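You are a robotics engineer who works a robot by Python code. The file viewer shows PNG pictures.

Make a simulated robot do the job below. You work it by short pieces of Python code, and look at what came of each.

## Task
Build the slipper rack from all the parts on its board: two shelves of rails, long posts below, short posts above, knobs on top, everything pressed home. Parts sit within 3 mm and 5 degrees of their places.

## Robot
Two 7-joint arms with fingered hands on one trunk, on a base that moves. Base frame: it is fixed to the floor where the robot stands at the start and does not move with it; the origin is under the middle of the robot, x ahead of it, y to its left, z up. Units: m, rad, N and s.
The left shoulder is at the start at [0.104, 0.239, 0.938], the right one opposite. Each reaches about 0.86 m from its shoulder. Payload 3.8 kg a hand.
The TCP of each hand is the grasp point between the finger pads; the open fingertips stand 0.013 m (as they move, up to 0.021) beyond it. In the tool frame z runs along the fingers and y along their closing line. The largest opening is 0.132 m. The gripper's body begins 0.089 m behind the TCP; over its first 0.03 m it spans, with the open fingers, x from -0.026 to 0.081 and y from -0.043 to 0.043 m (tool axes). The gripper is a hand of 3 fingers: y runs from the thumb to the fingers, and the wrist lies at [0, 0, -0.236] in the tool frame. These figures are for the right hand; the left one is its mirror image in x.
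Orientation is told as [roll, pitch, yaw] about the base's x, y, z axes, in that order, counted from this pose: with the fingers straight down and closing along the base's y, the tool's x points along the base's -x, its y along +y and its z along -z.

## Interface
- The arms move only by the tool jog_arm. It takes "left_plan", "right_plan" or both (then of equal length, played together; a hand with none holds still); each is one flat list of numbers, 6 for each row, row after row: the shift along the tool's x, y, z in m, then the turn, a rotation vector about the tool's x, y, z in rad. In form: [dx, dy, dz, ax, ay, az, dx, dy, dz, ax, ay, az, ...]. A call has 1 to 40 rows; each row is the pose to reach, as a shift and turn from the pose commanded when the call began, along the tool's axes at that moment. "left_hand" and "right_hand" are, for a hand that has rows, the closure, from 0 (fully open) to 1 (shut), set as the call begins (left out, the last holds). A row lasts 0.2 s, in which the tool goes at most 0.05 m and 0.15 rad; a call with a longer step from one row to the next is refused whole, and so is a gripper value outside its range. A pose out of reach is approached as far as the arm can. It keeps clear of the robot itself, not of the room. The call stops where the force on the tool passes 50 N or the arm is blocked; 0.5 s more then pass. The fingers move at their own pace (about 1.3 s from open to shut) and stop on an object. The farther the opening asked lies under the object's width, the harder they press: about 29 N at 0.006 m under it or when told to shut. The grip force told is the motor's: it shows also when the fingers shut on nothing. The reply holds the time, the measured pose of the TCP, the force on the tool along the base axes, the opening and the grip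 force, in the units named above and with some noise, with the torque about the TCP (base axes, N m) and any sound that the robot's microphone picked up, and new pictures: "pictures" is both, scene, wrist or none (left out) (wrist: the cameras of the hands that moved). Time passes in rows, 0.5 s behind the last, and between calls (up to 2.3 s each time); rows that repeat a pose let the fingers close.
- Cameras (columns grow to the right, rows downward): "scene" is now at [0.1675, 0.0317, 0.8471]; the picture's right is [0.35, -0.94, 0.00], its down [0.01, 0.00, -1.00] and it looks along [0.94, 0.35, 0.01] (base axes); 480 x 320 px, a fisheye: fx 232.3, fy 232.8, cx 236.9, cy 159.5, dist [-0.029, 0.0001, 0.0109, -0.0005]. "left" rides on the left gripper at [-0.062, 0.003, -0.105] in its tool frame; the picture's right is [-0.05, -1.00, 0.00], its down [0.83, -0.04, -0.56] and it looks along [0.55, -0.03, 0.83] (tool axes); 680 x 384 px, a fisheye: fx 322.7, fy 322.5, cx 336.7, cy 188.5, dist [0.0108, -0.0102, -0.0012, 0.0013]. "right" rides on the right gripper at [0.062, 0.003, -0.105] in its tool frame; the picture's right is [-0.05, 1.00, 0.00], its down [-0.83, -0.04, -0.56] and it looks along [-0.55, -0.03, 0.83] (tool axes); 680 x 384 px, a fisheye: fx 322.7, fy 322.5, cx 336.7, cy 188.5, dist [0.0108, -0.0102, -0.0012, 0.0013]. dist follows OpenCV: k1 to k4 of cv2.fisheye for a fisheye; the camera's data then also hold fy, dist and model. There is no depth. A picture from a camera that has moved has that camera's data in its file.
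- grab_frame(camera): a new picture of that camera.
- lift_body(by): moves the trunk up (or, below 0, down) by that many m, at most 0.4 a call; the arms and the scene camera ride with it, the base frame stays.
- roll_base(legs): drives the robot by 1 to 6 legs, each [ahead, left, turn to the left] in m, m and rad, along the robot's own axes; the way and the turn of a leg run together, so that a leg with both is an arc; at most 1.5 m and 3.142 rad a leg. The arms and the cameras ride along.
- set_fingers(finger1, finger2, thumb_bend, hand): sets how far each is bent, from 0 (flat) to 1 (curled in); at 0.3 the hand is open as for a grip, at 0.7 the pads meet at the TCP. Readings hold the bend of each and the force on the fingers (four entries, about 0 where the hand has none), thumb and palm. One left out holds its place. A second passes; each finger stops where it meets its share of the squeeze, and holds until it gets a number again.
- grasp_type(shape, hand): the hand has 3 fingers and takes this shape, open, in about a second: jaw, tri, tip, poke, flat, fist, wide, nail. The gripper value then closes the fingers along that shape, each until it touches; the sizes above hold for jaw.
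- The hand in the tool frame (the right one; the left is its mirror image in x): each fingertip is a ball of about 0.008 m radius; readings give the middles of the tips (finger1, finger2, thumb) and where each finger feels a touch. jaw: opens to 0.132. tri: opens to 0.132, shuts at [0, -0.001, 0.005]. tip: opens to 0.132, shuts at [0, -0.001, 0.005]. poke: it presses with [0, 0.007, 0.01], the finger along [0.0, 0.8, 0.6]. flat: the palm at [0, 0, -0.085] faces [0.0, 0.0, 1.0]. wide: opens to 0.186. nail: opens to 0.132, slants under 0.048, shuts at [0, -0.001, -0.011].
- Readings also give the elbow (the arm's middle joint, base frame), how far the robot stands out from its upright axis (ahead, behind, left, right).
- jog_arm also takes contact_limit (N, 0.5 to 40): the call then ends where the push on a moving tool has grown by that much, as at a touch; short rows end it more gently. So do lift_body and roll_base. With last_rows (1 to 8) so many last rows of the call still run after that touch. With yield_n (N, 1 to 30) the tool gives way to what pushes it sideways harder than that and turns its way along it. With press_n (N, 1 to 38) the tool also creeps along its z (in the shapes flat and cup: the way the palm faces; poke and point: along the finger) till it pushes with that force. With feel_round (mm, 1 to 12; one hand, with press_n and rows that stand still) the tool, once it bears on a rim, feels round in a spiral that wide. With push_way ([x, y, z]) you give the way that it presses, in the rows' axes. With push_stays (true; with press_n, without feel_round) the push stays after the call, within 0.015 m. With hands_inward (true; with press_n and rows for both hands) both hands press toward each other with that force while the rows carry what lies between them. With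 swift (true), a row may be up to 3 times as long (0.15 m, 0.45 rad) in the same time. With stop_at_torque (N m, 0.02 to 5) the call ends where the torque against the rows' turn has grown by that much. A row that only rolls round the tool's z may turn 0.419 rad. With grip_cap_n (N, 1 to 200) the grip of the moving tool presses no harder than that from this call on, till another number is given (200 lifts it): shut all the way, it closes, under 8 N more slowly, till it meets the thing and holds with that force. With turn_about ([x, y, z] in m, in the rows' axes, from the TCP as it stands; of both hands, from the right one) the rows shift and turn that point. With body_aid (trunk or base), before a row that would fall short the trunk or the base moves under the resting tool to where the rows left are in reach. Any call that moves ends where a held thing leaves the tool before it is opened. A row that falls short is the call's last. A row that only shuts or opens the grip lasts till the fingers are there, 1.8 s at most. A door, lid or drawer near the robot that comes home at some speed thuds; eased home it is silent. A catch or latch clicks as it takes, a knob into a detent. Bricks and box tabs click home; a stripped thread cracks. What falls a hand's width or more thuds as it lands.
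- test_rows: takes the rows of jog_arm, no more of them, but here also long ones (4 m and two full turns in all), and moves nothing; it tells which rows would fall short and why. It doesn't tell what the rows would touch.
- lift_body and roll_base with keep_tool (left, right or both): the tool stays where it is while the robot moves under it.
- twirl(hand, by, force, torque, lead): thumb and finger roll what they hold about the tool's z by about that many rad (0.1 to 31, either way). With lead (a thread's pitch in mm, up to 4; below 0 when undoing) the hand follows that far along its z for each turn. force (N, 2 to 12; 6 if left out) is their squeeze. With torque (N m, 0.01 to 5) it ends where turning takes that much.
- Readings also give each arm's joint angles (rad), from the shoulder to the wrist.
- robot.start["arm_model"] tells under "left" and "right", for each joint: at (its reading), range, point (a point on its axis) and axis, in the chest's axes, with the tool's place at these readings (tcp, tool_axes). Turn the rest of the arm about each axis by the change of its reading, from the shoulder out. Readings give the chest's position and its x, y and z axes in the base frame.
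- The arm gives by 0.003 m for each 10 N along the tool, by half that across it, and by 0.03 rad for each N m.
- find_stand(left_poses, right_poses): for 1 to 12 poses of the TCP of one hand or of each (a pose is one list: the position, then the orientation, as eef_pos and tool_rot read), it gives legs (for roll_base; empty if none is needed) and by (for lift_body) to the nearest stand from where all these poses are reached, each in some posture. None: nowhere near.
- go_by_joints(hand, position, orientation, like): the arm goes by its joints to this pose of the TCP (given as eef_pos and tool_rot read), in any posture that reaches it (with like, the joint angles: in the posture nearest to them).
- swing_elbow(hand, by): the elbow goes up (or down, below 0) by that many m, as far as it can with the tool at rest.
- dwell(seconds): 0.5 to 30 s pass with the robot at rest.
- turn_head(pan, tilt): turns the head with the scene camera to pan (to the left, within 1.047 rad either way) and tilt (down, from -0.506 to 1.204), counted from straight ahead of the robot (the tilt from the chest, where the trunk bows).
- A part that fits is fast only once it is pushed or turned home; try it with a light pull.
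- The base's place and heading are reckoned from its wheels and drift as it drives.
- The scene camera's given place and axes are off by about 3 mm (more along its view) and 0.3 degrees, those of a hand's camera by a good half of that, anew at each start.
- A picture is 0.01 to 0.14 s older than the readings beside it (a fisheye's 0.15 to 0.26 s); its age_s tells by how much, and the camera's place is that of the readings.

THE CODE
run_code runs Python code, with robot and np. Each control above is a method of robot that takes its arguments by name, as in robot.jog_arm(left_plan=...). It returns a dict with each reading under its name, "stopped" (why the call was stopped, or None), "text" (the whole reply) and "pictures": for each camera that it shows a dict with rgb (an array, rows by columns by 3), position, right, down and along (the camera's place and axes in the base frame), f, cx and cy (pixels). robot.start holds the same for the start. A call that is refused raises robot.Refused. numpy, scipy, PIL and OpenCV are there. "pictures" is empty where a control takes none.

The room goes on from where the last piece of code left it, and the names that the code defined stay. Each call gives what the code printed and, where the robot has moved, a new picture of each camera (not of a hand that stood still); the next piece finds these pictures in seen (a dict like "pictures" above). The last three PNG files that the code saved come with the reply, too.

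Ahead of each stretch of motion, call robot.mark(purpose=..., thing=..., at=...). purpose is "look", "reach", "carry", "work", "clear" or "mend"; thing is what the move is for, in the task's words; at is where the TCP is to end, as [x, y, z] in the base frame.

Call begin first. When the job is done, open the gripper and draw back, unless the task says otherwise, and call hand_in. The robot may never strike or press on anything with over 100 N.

Request:
begin()

```text
The code runs in /workdir/runs/start0.
time_s: 0.0
left_eef_pos: [0.291, 0.3296, 1.0909]
left_tool_rot: [0.0, 0.0, 0.0]
left_wrist_force: [0.0, -0.2, 0.0]
left_torque: [-0.04, 0.01, -0.02]
left_width: 0.1321
left_grasp_force: 0.0
left_shape: jaw
left_bend: [0.3, 0.3, 0.3]
left_finger forces: [0.0, 0.0, 0.0, 0.0, 0.0, 0.0]
left_fingertips: [[-0.0126, 0.0735, 0.0048], [0.012, 0.0744, 0.0047], [-0.0002, -0.0753, 0.0038]]
left_joint angles: [1.192, 2.52, 0.12, 1.758, -0.522, 2.011, -1.018]
left_elbow: [0.0598, 0.4493, 1.1768]
right_eef_pos: [0.3724, 0.0071, 1.0979]
right_tool_rot: [-0.001, 0.0, -0.001]
right_wrist_force: [-0.1, 0.7, 0.0]
right_torque: [0.02, 0.01, 0.0]
right_width: 0.1323
right_grasp_force: 0.1
right_shape: jaw
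right_bend: [0.3, 0.3, 0.3]
right_finger forces: [0.0, 0.0, 0.0, 0.0, 0.0, 0.0]
right_fingertips: [[0.0114, 0.0739, 0.0049], [-0.0116, 0.0738, 0.0049], [-0.0002, -0.0747, 0.0034]]
right_joint angles: [2.904, 0.749, -1.194, 1.408, 2.295, -2.011, -0.031]
right_elbow: [0.3419, -0.2508, 1.1921]
trunk travel left (down, up): [-0.244, 0.237]
robot x, y, heading: [0.0016, -0.0001, 0.003]
stands out: [0.43, 0.299, 0.532, 0.324]
chest position: [0.0634, -0.0003, 0.9498]
chest axes: [[0.8128, 0.0, -0.5826], [0.0, 1.0, 0.0], [0.5826, 0.0, 0.8128]]
head pan, tilt: [0.361, -0.007]
at 0 s; pictures: scene, right, left
```

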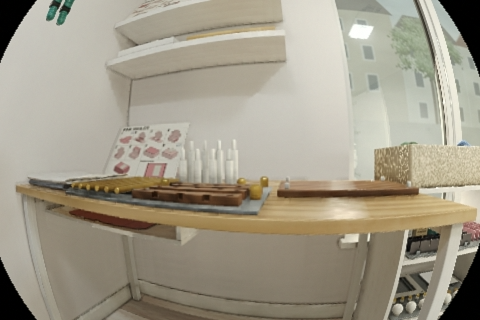

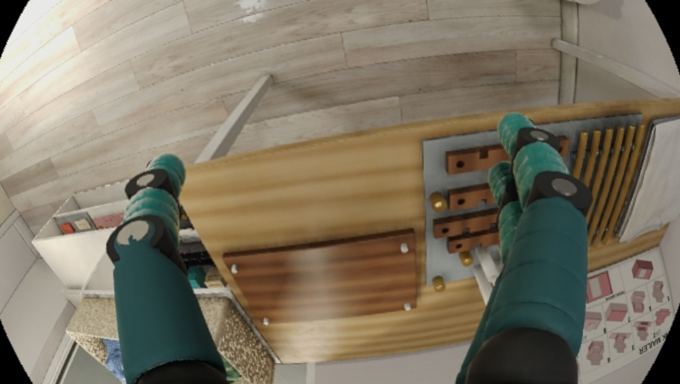

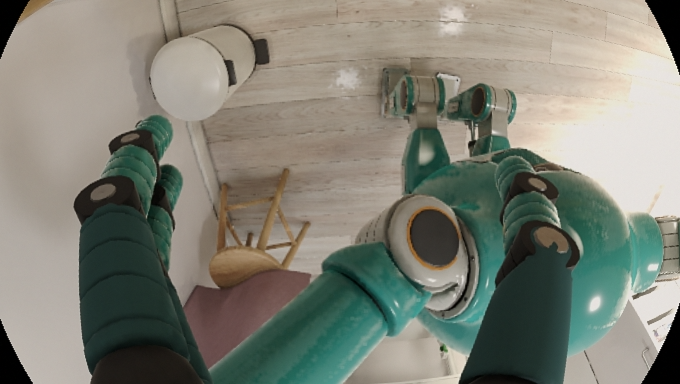

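```python
import json, cv2
from PIL import Image
s=robot.start
for k,v in s.items():
    if k not in('pictures','text'): print(k, v)
for k,p in s['pictures'].items():
    print(k,{a:b for a,b in p.items() if a!='rgb'})
def save(im,name,scale=1,crop=None):
    if crop is not None:
        x0,y0,x1,y1=crop; im=im[y0:y1,x0:x1]
    im=cv2.resize(im,None,fx=scale,fy=scale,interpolation=cv2.INTER_CUBIC)
    Image.fromarray(im).save(name)
save(s['pictures']['scene']['rgb'],'a.png',4,(0,100,480,260))
save(s['pictures']['right']['rgb'],'b.png',3,(200,80,680,384))
print([m for m in dir(robot) if not m.startswith('_')])
```

```text
stopped None
time_s 0.0
left_eef_pos [0.291, 0.3296, 1.0909]
left_tool_rot [0.0, 0.0, 0.0]
left_wrist_force [0.0, -0.2, 0.0]
left_torque [-0.04, 0.01, -0.02]
left_width 0.1321
left_grasp_force 0.0
left_shape jaw
left_bend [0.3, 0.3, 0.3]
left_finger forces [0.0, 0.0, 0.0, 0.0, 0.0, 0.0]
left_fingertips [[-0.0126, 0.0735, 0.0048], [0.012, 0.0744, 0.0047], [-0.0002, -0.0753, 0.0038]]
left_joint angles [1.192, 2.52, 0.12, 1.758, -0.522, 2.011, -1.018]
left_elbow [0.0598, 0.4493, 1.1768]
right_eef_pos [0.3724, 0.0071, 1.0979]
right_tool_rot [-0.001, 0.0, -0.001]
right_wrist_force [-0.1, 0.7, 0.0]
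right_torque [0.02, 0.01, 0.0]
right_width 0.1323
right_grasp_force 0.1
right_shape jaw
right_bend [0.3, 0.3, 0.3]
right_finger forces [0.0, 0.0, 0.0, 0.0, 0.0, 0.0]
right_fingertips [[0.0114, 0.0739, 0.0049], [-0.0116, 0.0738, 0.0049], [-0.0002, -0.0747, 0.0034]]
right_joint angles [2.904, 0.749, -1.194, 1.408, 2.295, -2.011, -0.031]
right_elbow [0.3419, -0.2508, 1.1921]
trunk travel left (down, up) [-0.244, 0.237]
robot x, y, heading [0.0016, -0.0001, 0.003]
stands out [0.43, 0.299, 0.532, 0.324]
chest position [0.0634, -0.0003, 0.9498]
chest axes [[0.8128, 0.0, -0.5826], [0.0, 1.0, 0.0], [0.5826, 0.0, 0.8128]]
head pan, tilt [0.361, -0.007]
arm_model {'left': {'at': [1.19154, 2.51973, 0.12025, 1.75755, -0.52116, 2.00992, -1.01753], 'range': [[-1.15192, 2.96706], [-0.40143, 2.56563], [-2.56563, 2.56563], [0.03491, 2.51327], [-2.86234, 2.86234], [-2.00713, 2.00713], [-3.00197, 3.00197]], 'point': [[0.02, 0.1739, 0.0], [0.039, 0.2391, 0.0123], [-0.0153, 0.3063, 0.0557], [-0.1338, 0.4528, 0.1835], [-0.1125, 0.4258, 0.2771], [-0.036, 0.3296, 0.4379], [-0.004, 0.3296, 0.3932]], 'axis': [[0.0, -0.9553, -0.2955], [0.3702, -0.2745, 0.8875], [0.5613, -0.6951, -0.4492], [0.7792, 0.6268, 0.0039], [-0.3782, 0.4752, -0.7945], [0.4269, 0.851, 0.3058], [-0.5827, 0.0003, 0.8127]], 'slides': [False, False, False, False, False, False, False], 'tcp': [0.1017, 0.3296, 0.2458], 'tool_axes': [[-0.8127, -0.0004, -0.5827], [-0.0001, 1.0, -0.0004], [0.5827, -0.0003, -0.8127]]}, 'right': {'at': [2.90353, 0.7491, -1.19398, 1.40866, 2.29476, -2.0101, -0.03054], 'range': [[-1.15192, 2.96706], [-0.40143, 2.56563], [-2.56563, 2.56563], [0.03491, 2.51327], [-2.86234, 2.86234], [-2.00713, 2.00713], [-3.00197, 3.00197]], 'point': [[0.02, -0.1739, 0.0], [0.0248, -0.231, 0.0384], [0.0454, -0.2461, 0.1317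], [0.0855, -0.2535, 0.3556], [0.0716, -0.1764, 0.4174], [0.0262, 0.0066, 0.4909], [0.0582, 0.0066, 0.4462]], 'axis': [[0.0, -0.9553, 0.2955], [0.9718, -0.0697, -0.2253], [0.2124, -0.1561, 0.9646], [-0.9413, -0.2977, 0.1591], [-0.2246, 0.9043, 0.3631], [0.8123, -0.0321, 0.5824], [0.5827, 0.0008, -0.8127]], 'slides': [False, False, False, False, False, False, False], 'tcp': [0.1639, 0.0068, 0.2988], 'tool_axes': [[-0.8127, 0.0016, -0.5827], [0.0008, 1.0, 0.0016], [0.5827, 0.0008, -0.8127]]}}
scene {'position': array([0.1675, 0.0317, 0.8471]), 'right': array([ 0.3535, -0.9354,  0.    ]), 'down': array([ 0.0059,  0.0022, -1.    ]), 'along': array([0.9354, 0.3535, 0.0063]), 'f': 232.3, 'cx': 236.9, 'cy': 159.5, 'fy': 232.8, 'dist': array([-0.029 ,  0.0001,  0.0109, -0.0005]), 'model': 'fisheye', 'age_s': 0.221}
right {'position': array([0.3099, 0.0099, 1.2029]), 'right': array([0.0545, 0.9985, 0.0019]), 'down': array([ 0.8306, -0.0463,  0.5551]), 'along': array([ 0.5543, -0.0287, -0.8318]), 'f': 322.7, 'cx': 336.7, 'cy': 188.5, 'fy': 322.5, 'dist': array([ 0.0108, -0.0102, -0.0012,  0.0013]), 'model': 'fisheye', 'age_s': 0.174}
left {'position': array([0.3518, 0.3331, 1.1967]), 'right': array([ 5.180e-02, -9.986e-01,  9.000e-04]), 'down': array([-0.8308, -0.0426,  0.555 ]), 'along': array([-0.5542, -0.0295, -0.8319]), 'f': 322.7, 'cx': 336.7, 'cy': 188.5, 'fy': 322.5, 'dist': array([ 0.0108, -0.0102, -0.0012,  0.0013]), 'model': 'fisheye', 'age_s': 0.205}
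['Refused', 'start']
at 0 s; pictures: a.png, b.png
```

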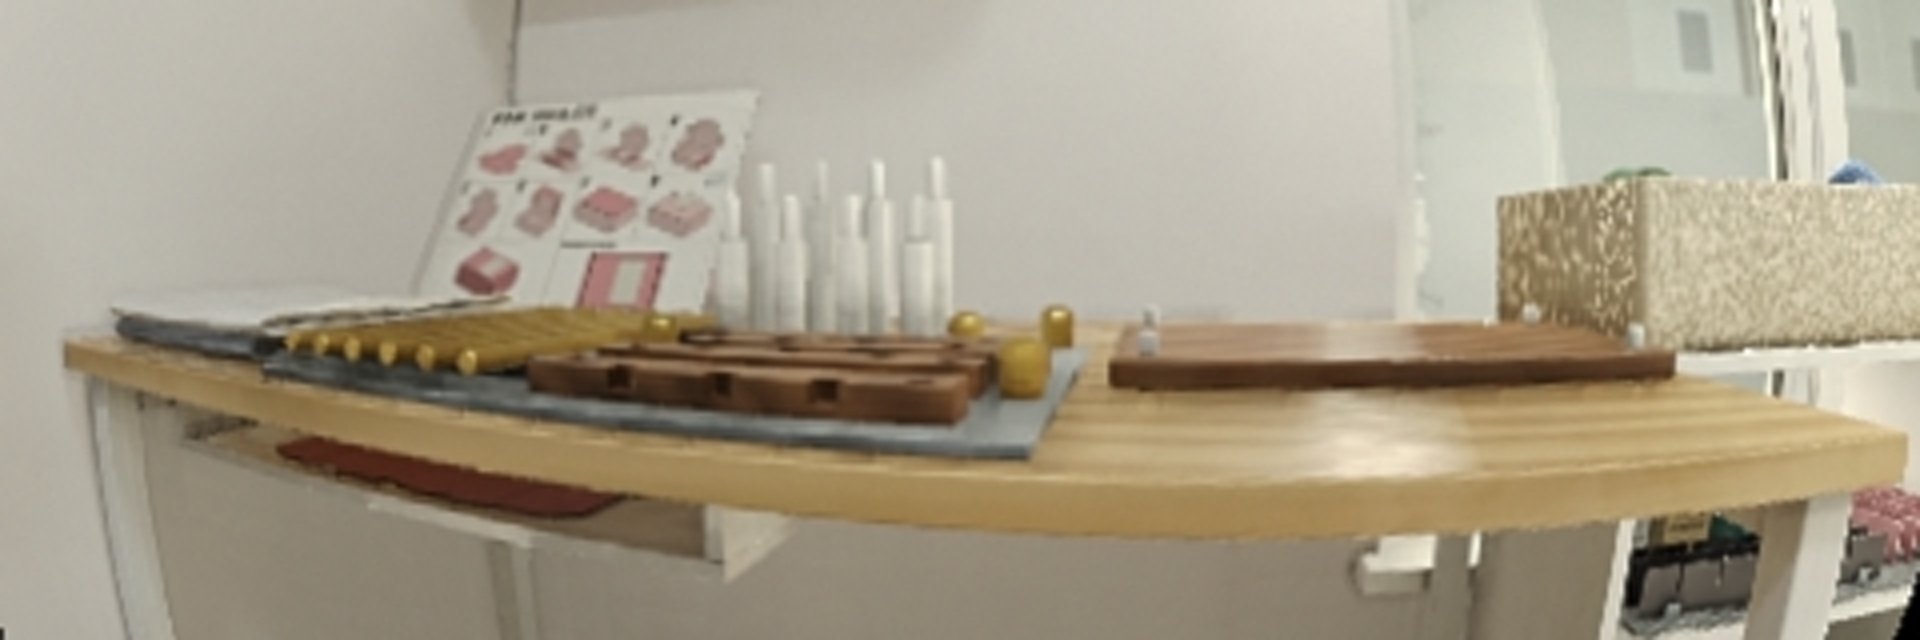

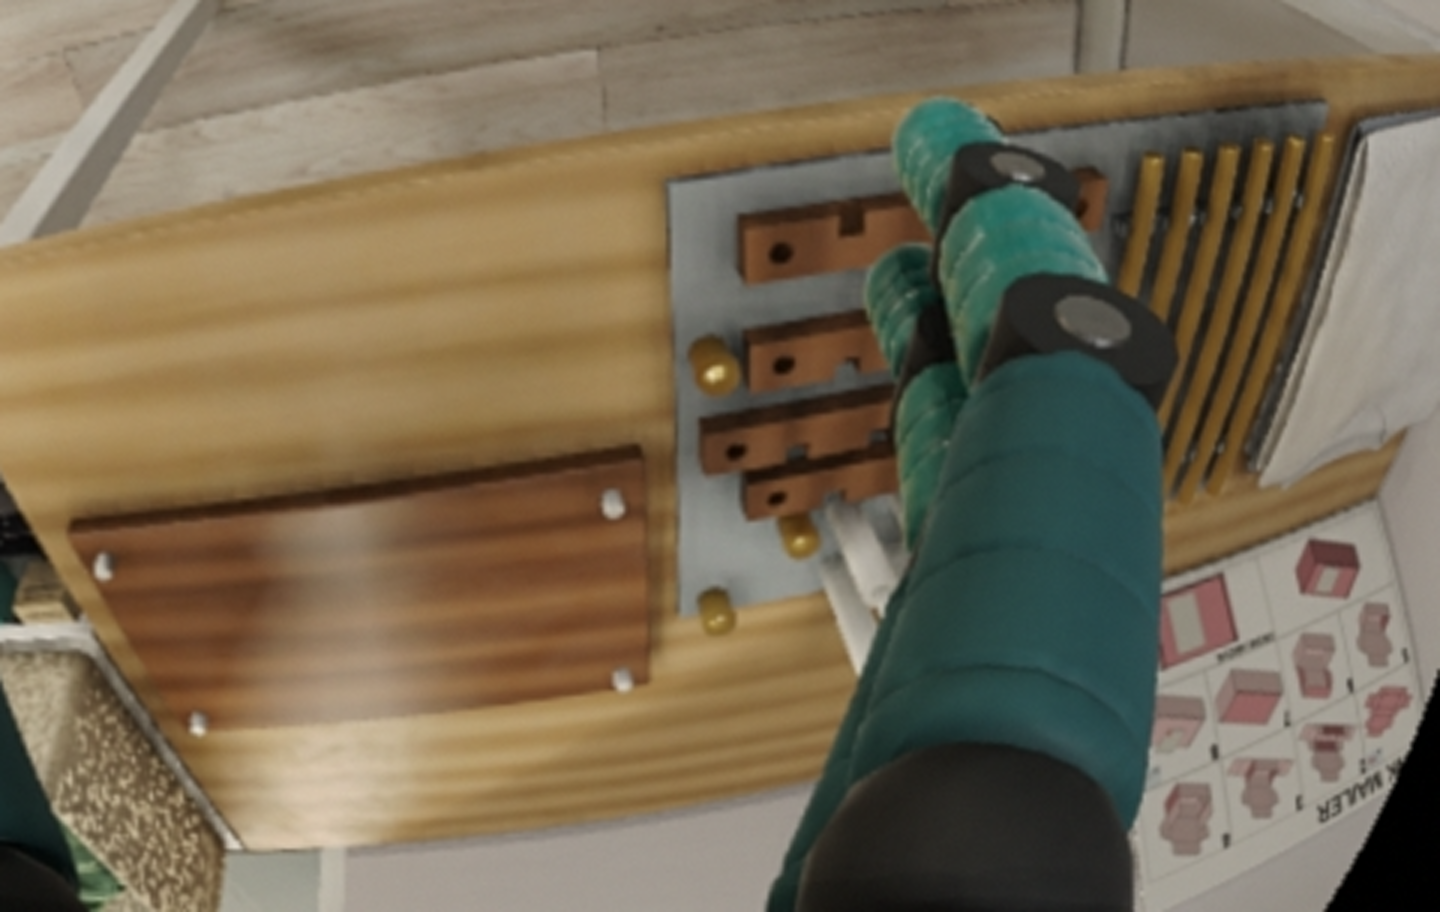

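```python
from scipy.spatial.transform import Rotation as Rot
from scipy.optimize import least_squares
np.set_printoptions(precision=4,suppress=True,linewidth=160)
def camR(c):
    R=np.array([c['right'],c['down'],c['along']],float).T
    U,_,Vt=np.linalg.svd(R); return U@Vt
def proj(c,P):
    P=np.atleast_2d(np.array(P,float)); q=(P-np.array(c['position']))@camR(c)
    r=np.hypot(q[:,0],q[:,1]); th=np.arctan2(r,q[:,2]); k=c['dist']
    td=th*(1+k[0]*th**2+k[1]*th**4+k[2]*th**6+k[3]*th**8)
    s=td/np.maximum(r,1e-12)
    return np.stack([c['cx']+c['f']*q[:,0]*s,c['cy']+c['fy']*q[:,1]*s],1)
def ray(c,uv):
    uv=np.atleast_2d(np.array(uv,float))
    x=(uv[:,0]-c['cx'])/c['f']; y=(uv[:,1]-c['cy'])/c['fy']; td=np.hypot(x,y); th=td.copy(); k=c['dist']
    for i in range(12):
        f=th*(1+k[0]*th**2+k[1]*th**4+k[2]*th**6+k[3]*th**8)-td
        d=1+3*k[0]*th**2+5*k[1]*th**4+7*k[2]*th**6+9*k[3]*th**8
        th-=f/d
    s=np.sin(th)/np.maximum(td,1e-12)
    return np.stack([x*s,y*s,np.cos(th)],1)@camR(c).T
def onz(c,uv,z):
    d=ray(c,uv); p=np.array(c['position']); return p+d*((z-p[2])/d[:,2])[:,None]
def tri(obs):
    A=np.zeros((3,3));b=np.zeros(3)
    for c,uv in obs:
        d=ray(c,uv)[0]; M=np.eye(3)-np.outer(d,d); A+=M;b+=M@np.array(c['position'])
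    P=np.linalg.solve(A,b)
    return P,[np.round(proj(c,P)[0]-uv,1) for c,uv in obs]
def frame(cam,n=6):
    L=[robot.grab_frame(camera=cam)['pictures'][cam] for i in range(n)]
    c=dict(L[-1]); c['rgb']=np.clip(np.mean([l['rgb'] for l in L],0)+.5,0,255).astype(np.uint8)
    for k in('position','right','down','along'): c[k]=np.mean([l[k] for l in L],0)
    return c
S0=frame('scene');R0=frame('right')
sc=lambda x,y:((x+.5)/4-.5,(y+.5)/4-.5+100)
rc=lambda x,y:((x+.5)/3-.5+200,(y+.5)/3-.5+80)
for n,a,b in [('plate near left top',(1111,360),(641,458)),('plate near right top',(1675,352),(72,530)),('pin nl',(1148,330),(613,507)),('pin nr',(1636,326),(101,568)),('pin fr',(1531,308),(197,726)),('board corner',(1030,445),(668,183)),('knob',(1024,345),(715,375)),('knob2',(1058,312),(716,618)),('table corner',(1905,436),(-60,270))]:
    print(n,*tri([(S0,sc(*a)),(R0,rc(*b))]))
print(S0['position'],R0['position'])
def topview(c,z,x0,x1,y0,y1,ppm=2000):
    xs=np.arange(x1,x0,-1/ppm); ys=np.arange(y1,y0,-1/ppm)
    X,Y=np.meshgrid(xs,ys,indexing='ij'); P=np.stack([X.ravel(),Y.ravel(),np.full(X.size,z)],1)
    uv=proj(c,P).astype(np.float32)
    return cv2.remap(c['rgb'],uv[:,0].reshape(X.shape),uv[:,1].reshape(X.shape),cv2.INTER_CUBIC)
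Image.fromarray(topview(R0,0.77,0.35,0.95,-0.35,0.65,1500)).save('a.png')
```

```text
plate near left top [0.692  0.1283 0.7811] [array([0.9, 0.1]), array([ 1.2, -0.1])]
plate near right top [ 0.7385 -0.2339  0.7802] [array([-0.,  0.]), array([-0., -0.])]
pin nl [0.716  0.1106 0.7966] [array([0.8, 0.1]), array([ 1.1, -0.1])]
pin nr [ 0.759  -0.2136  0.7953] [array([ 0.6, -0.1]), array([0.9, 0.2])]
pin fr [ 0.9451 -0.1881  0.7951] [array([ 0.6, -0. ]), array([0.9, 0.1])]
board corner [0.5201 0.1299 0.7673] [array([0.3, 0. ]), array([ 0.3, -0. ])]
knob [0.6214 0.1604 0.7962] [array([0.9, 0.1]), array([ 1.2, -0.2])]
knob2 [0.8306 0.1938 0.7979] [array([0.9, 0.1]), array([ 1.3, -0.2])]
table corner [ 0.5478 -0.2786  0.7597] [array([-3.2,  0.4]), array([-3.5, -1.5])]
[0.1675 0.0317 0.8471] [0.3099 0.0099 1.2029]
at 0 s; pictures: a.png
```

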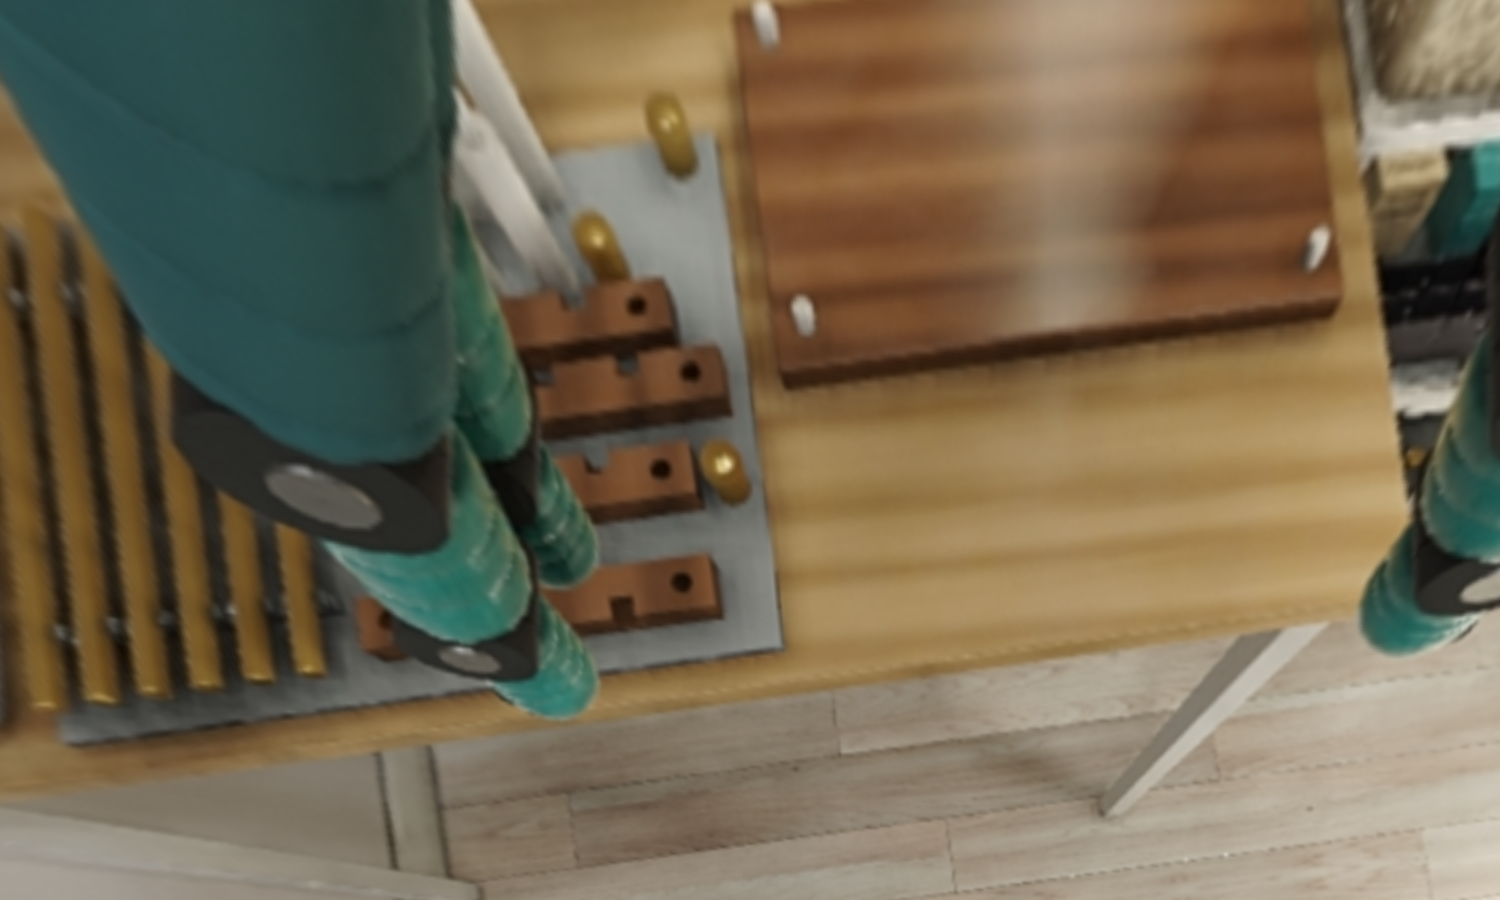

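```python
Image.fromarray(cv2.resize(S0['rgb'],None,fx=3,fy=3,interpolation=cv2.INTER_CUBIC)).save('a.png')
L0=frame('left'); save(L0['rgb'],'b.png',2)
yaw=0.13
pts=[[0.945,-0.188,1.06],[0.945,-0.188,0.86],[0.759,-0.214,0.86],[0.902,0.137,1.06],[0.82,0.36,0.87],[0.57,0.28,0.78],[0.66,0.58,0.78]]
for h in('left_poses','right_poses'):
  for sub in (pts,pts[:-1]):
    r=robot.find_stand(**{h:[p+[0,0,yaw] for p in sub]})
    print(h,len(sub),r['text'])
```

```text
left_poses 7 legs: [[0.375, 0.0, 0.0], [0.0, 0.0, -1.047]]
by: 0.1
left_poses 6 legs: [[0.3, -0.075, 0.0], [0.0, 0.0, -1.047]]
by: 0.1
right_poses 7 legs: [[0.375, 0.225, 0.0], [0.0, 0.0, 0.524]]
by: 0.2
right_poses 6 legs: [[0.375, 0.15, 0.0], [0.0, 0.0, 0.262]]
by: 0.1
at 0 s; pictures: scene, a.png, b.png
```

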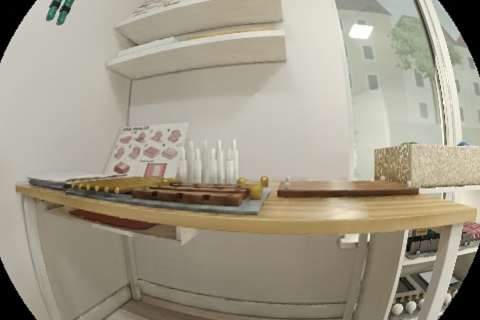

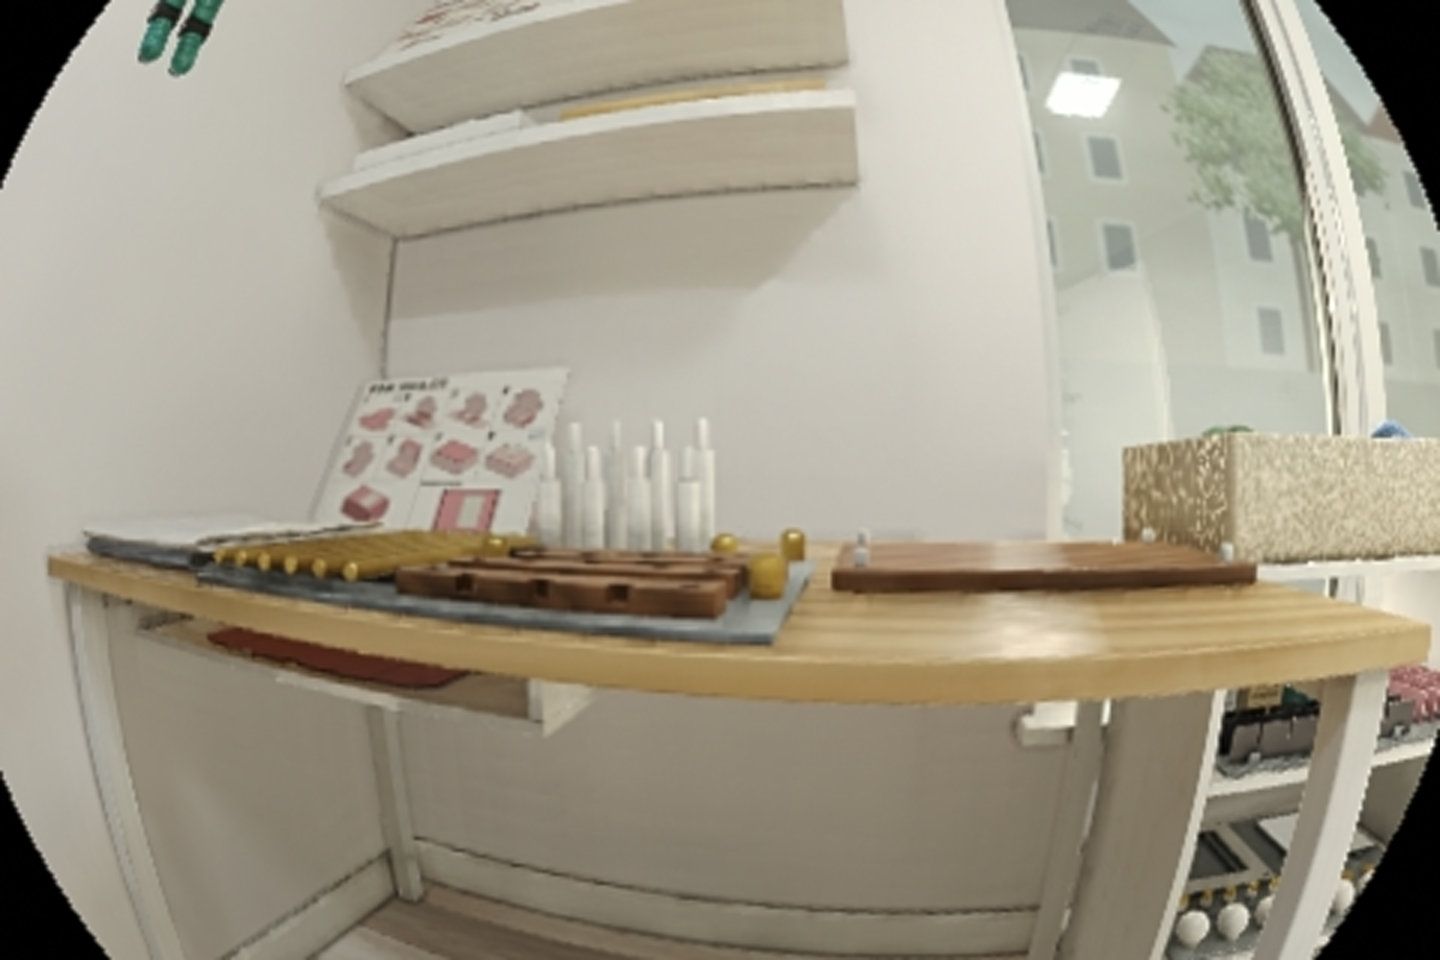

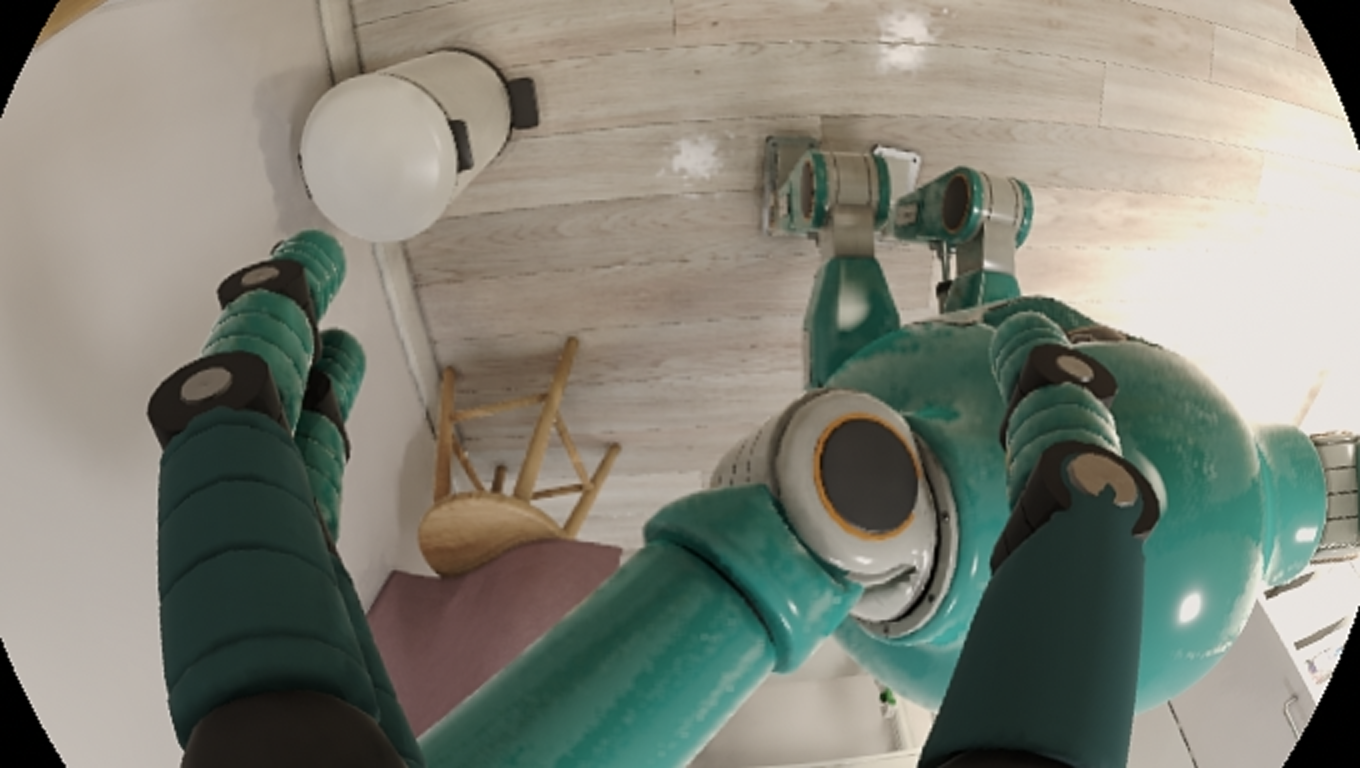

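```python
robot.mark(purpose="look",thing="slipper rack parts on the board",at=[0.372,0.007,1.26])
r=robot.lift_body(by=0.16); print(r['text'])
r=robot.turn_head(pan=0.25,tilt=0.35); print(r['text'])
S1=frame('scene');R1=frame('right')
print({a:b for a,b in S1.items() if a!='rgb'})
save(S1['rgb'],'a.png',3)
```

```text
time_s: 2.5
left_eef_pos: [0.2917, 0.33, 1.249]
left_tool_rot: [0.0, 0.003, -0.002]
left_wrist_force: [-0.2, -0.8, 0.5]
left_torque: [-0.01, -0.01, -0.03]
left_width: 0.1321
left_grasp_force: 0.0
left_shape: jaw
left_bend: [0.3, 0.3, 0.3]
left_finger forces: [0.1, 0.0, 0.1, 0.0, 0.1, 0.1]
left_fingertips: [[-0.0126, 0.0735, 0.0048], [0.012, 0.0744, 0.0047], [-0.0002, -0.0753, 0.0038]]
left_joint angles: [0.731, 2.416, 0.351, 1.674, -0.588, 2.005, -1.0]
left_elbow: [0.0643, 0.4555, 1.3379]
right_eef_pos: [0.3718, 0.0066, 1.2572]
right_tool_rot: [-0.001, 0.002, -0.001]
right_wrist_force: [0.8, -1.0, 0.5]
right_torque: [0.0, -0.01, 0.0]
right_width: 0.1323
right_grasp_force: 0.0
right_shape: jaw
right_bend: [0.3, 0.3, 0.3]
right_finger forces: [0.1, 0.1, 0.0, 0.0, 0.0, 0.0]
right_fingertips: [[0.0114, 0.0739, 0.0049], [-0.0116, 0.0738, 0.0049], [-0.0002, -0.0747, 0.0034]]
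right_joint angles: [2.676, 0.709, -1.204, 1.3, 2.257, -2.014, -0.157]
right_elbow: [0.3103, -0.2485, 1.3485]
trunk travel left (down, up): [-0.404, 0.077]
robot x, y, heading: [0.0017, -0.0001, 0.003]
stands out: [0.416, 0.28, 0.536, 0.318]
chest position: [0.0317, -0.0005, 1.1051]
chest axes: [[0.9183, -0.0001, -0.396], [0.0, 1.0, -0.0001], [0.396, 0.0001, 0.9183]]
head pan, tilt: [0.361, -0.007]
time_s: 3.7
left_eef_pos: [0.2912, 0.3298, 1.2508]
left_tool_rot: [0.0, 0.001, -0.002]
left_wrist_force: [1.0, -1.2, 0.1]
left_torque: [0.0, 0.0, 0.01]
left_width: 0.1321
left_grasp_force: 0.0
left_shape: jaw
left_bend: [0.3, 0.3, 0.3]
left_finger forces: [0.0, 0.0, 0.0, 0.1, 0.0, 0.1]
left_fingertips: [[-0.0126, 0.0735, 0.0048], [0.012, 0.0744, 0.0047], [-0.0002, -0.0753, 0.0038]]
left_joint angles: [0.733, 2.416, 0.351, 1.674, -0.588, 2.007, -1.0]
left_elbow: [0.062, 0.4552, 1.3391]
right_eef_pos: [0.3721, 0.0073, 1.2565]
right_tool_rot: [0.0, 0.001, -0.001]
right_wrist_force: [-0.2, -0.4, 0.7]
right_torque: [-0.01, -0.01, -0.01]
right_width: 0.1323
right_grasp_force: 0.1
right_shape: jaw
right_bend: [0.3, 0.3, 0.3]
right_finger forces: [0.0, 0.0, 0.0, 0.0, 0.0, 0.0]
right_fingertips: [[0.0114, 0.0739, 0.0049], [-0.0116, 0.0738, 0.0049], [-0.0002, -0.0747, 0.0034]]
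right_joint angles: [2.677, 0.709, -1.204, 1.3, 2.257, -2.014, -0.157]
right_elbow: [0.3103, -0.2485, 1.3485]
trunk travel left (down, up): [-0.404, 0.077]
robot x, y, heading: [0.0016, -0.0001, 0.003]
stands out: [0.414, 0.28, 0.535, 0.318]
chest position: [0.0312, -0.0006, 1.1052]
chest axes: [[0.9185, 0.0, -0.3955], [0.0, 1.0, 0.0], [0.3955, 0.0, 0.9185]]
head pan, tilt: [0.248, 0.349]
{'position': array([0.1896, 0.0229, 0.9783]), 'right': array([ 0.2459, -0.9693,  0.    ]), 'down': array([-0.3312, -0.084 , -0.9398]), 'along': array([ 0.911 ,  0.2311, -0.3417]), 'f': 232.3, 'cx': 236.9, 'cy': 159.5, 'fy': 232.8, 'dist': array([-0.029 ,  0.0001,  0.0109, -0.0005]), 'model': 'fisheye', 'age_s': 0.23}
at 4 s; pictures: scene, right, left, a.png
```

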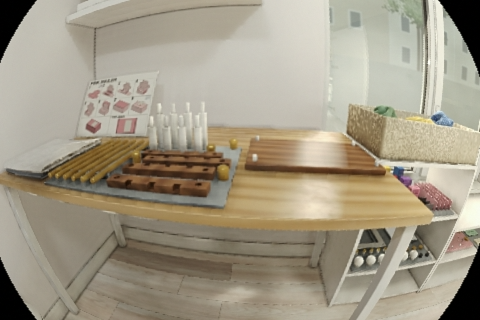

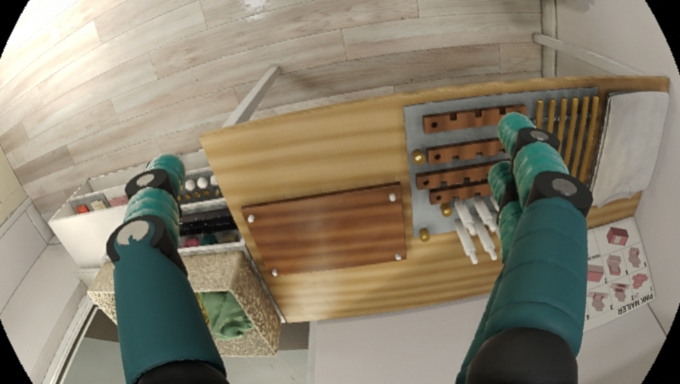

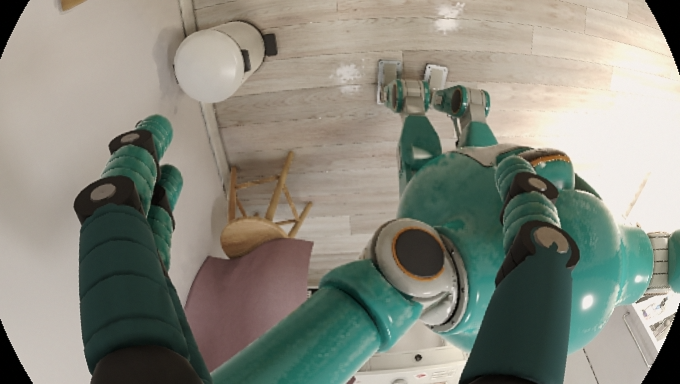

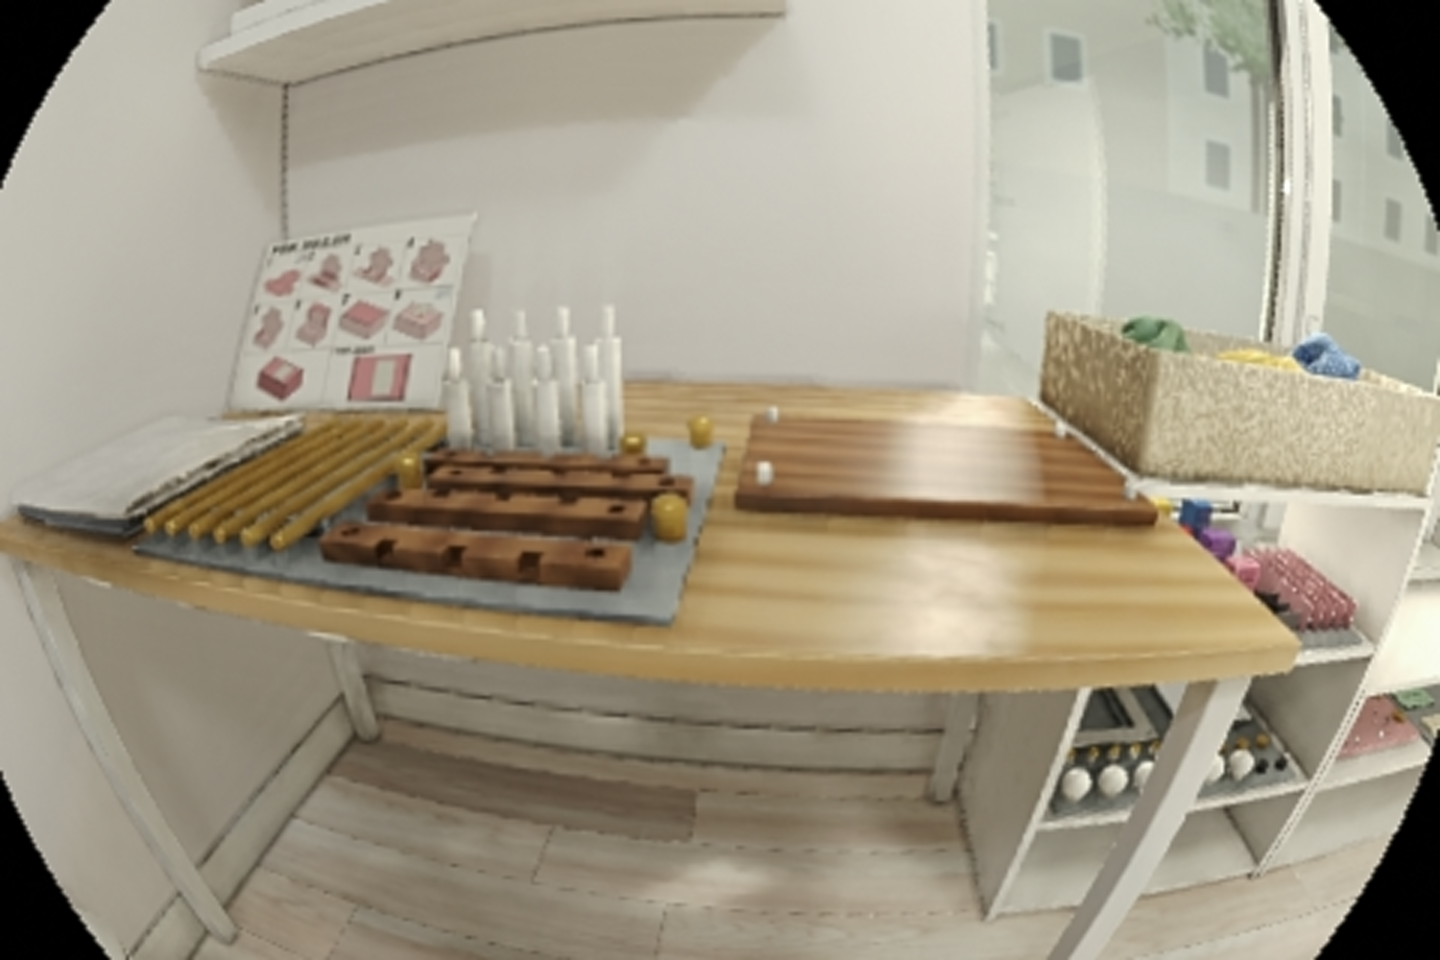

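```python
save(S1['rgb'],'a.png',7,(35,90,255,215))
save(R1['rgb'],'b.png',6,(370,70,620,280))
Image.fromarray(topview(R1,0.785,0.42,1.0,-0.3,0.7,1600)).save('c.png')
s3=lambda x,y:((x+.5)/3-.5,(y+.5)/3-.5)
for n,a,b in [('shelf back right',(858,184),(787,12)),('shelf back left',(396,238),(286,82)),('shelf front left',(322,196),(198,68))]:
    print(n,*tri([(S0,s3(*a)),(S1,s3(*b))]))
print(onz(S0,[s3(855,105)],1.26))
```

```text
shelf back right [1.2447 0.176  1.3435] [array([0.6, 0. ]), array([-0.6, -0. ])]
shelf back left [1.1103 1.0782 1.3483] [array([0.2, 0. ]), array([-0.2, -0. ])]
shelf front left [0.8047 0.9426 1.3082] [array([0.2, 0. ]), array([-0.2, -0. ])]
[[0.8458 0.1205 1.26  ]]
at 4 s; pictures: a.png, b.png, c.png
```

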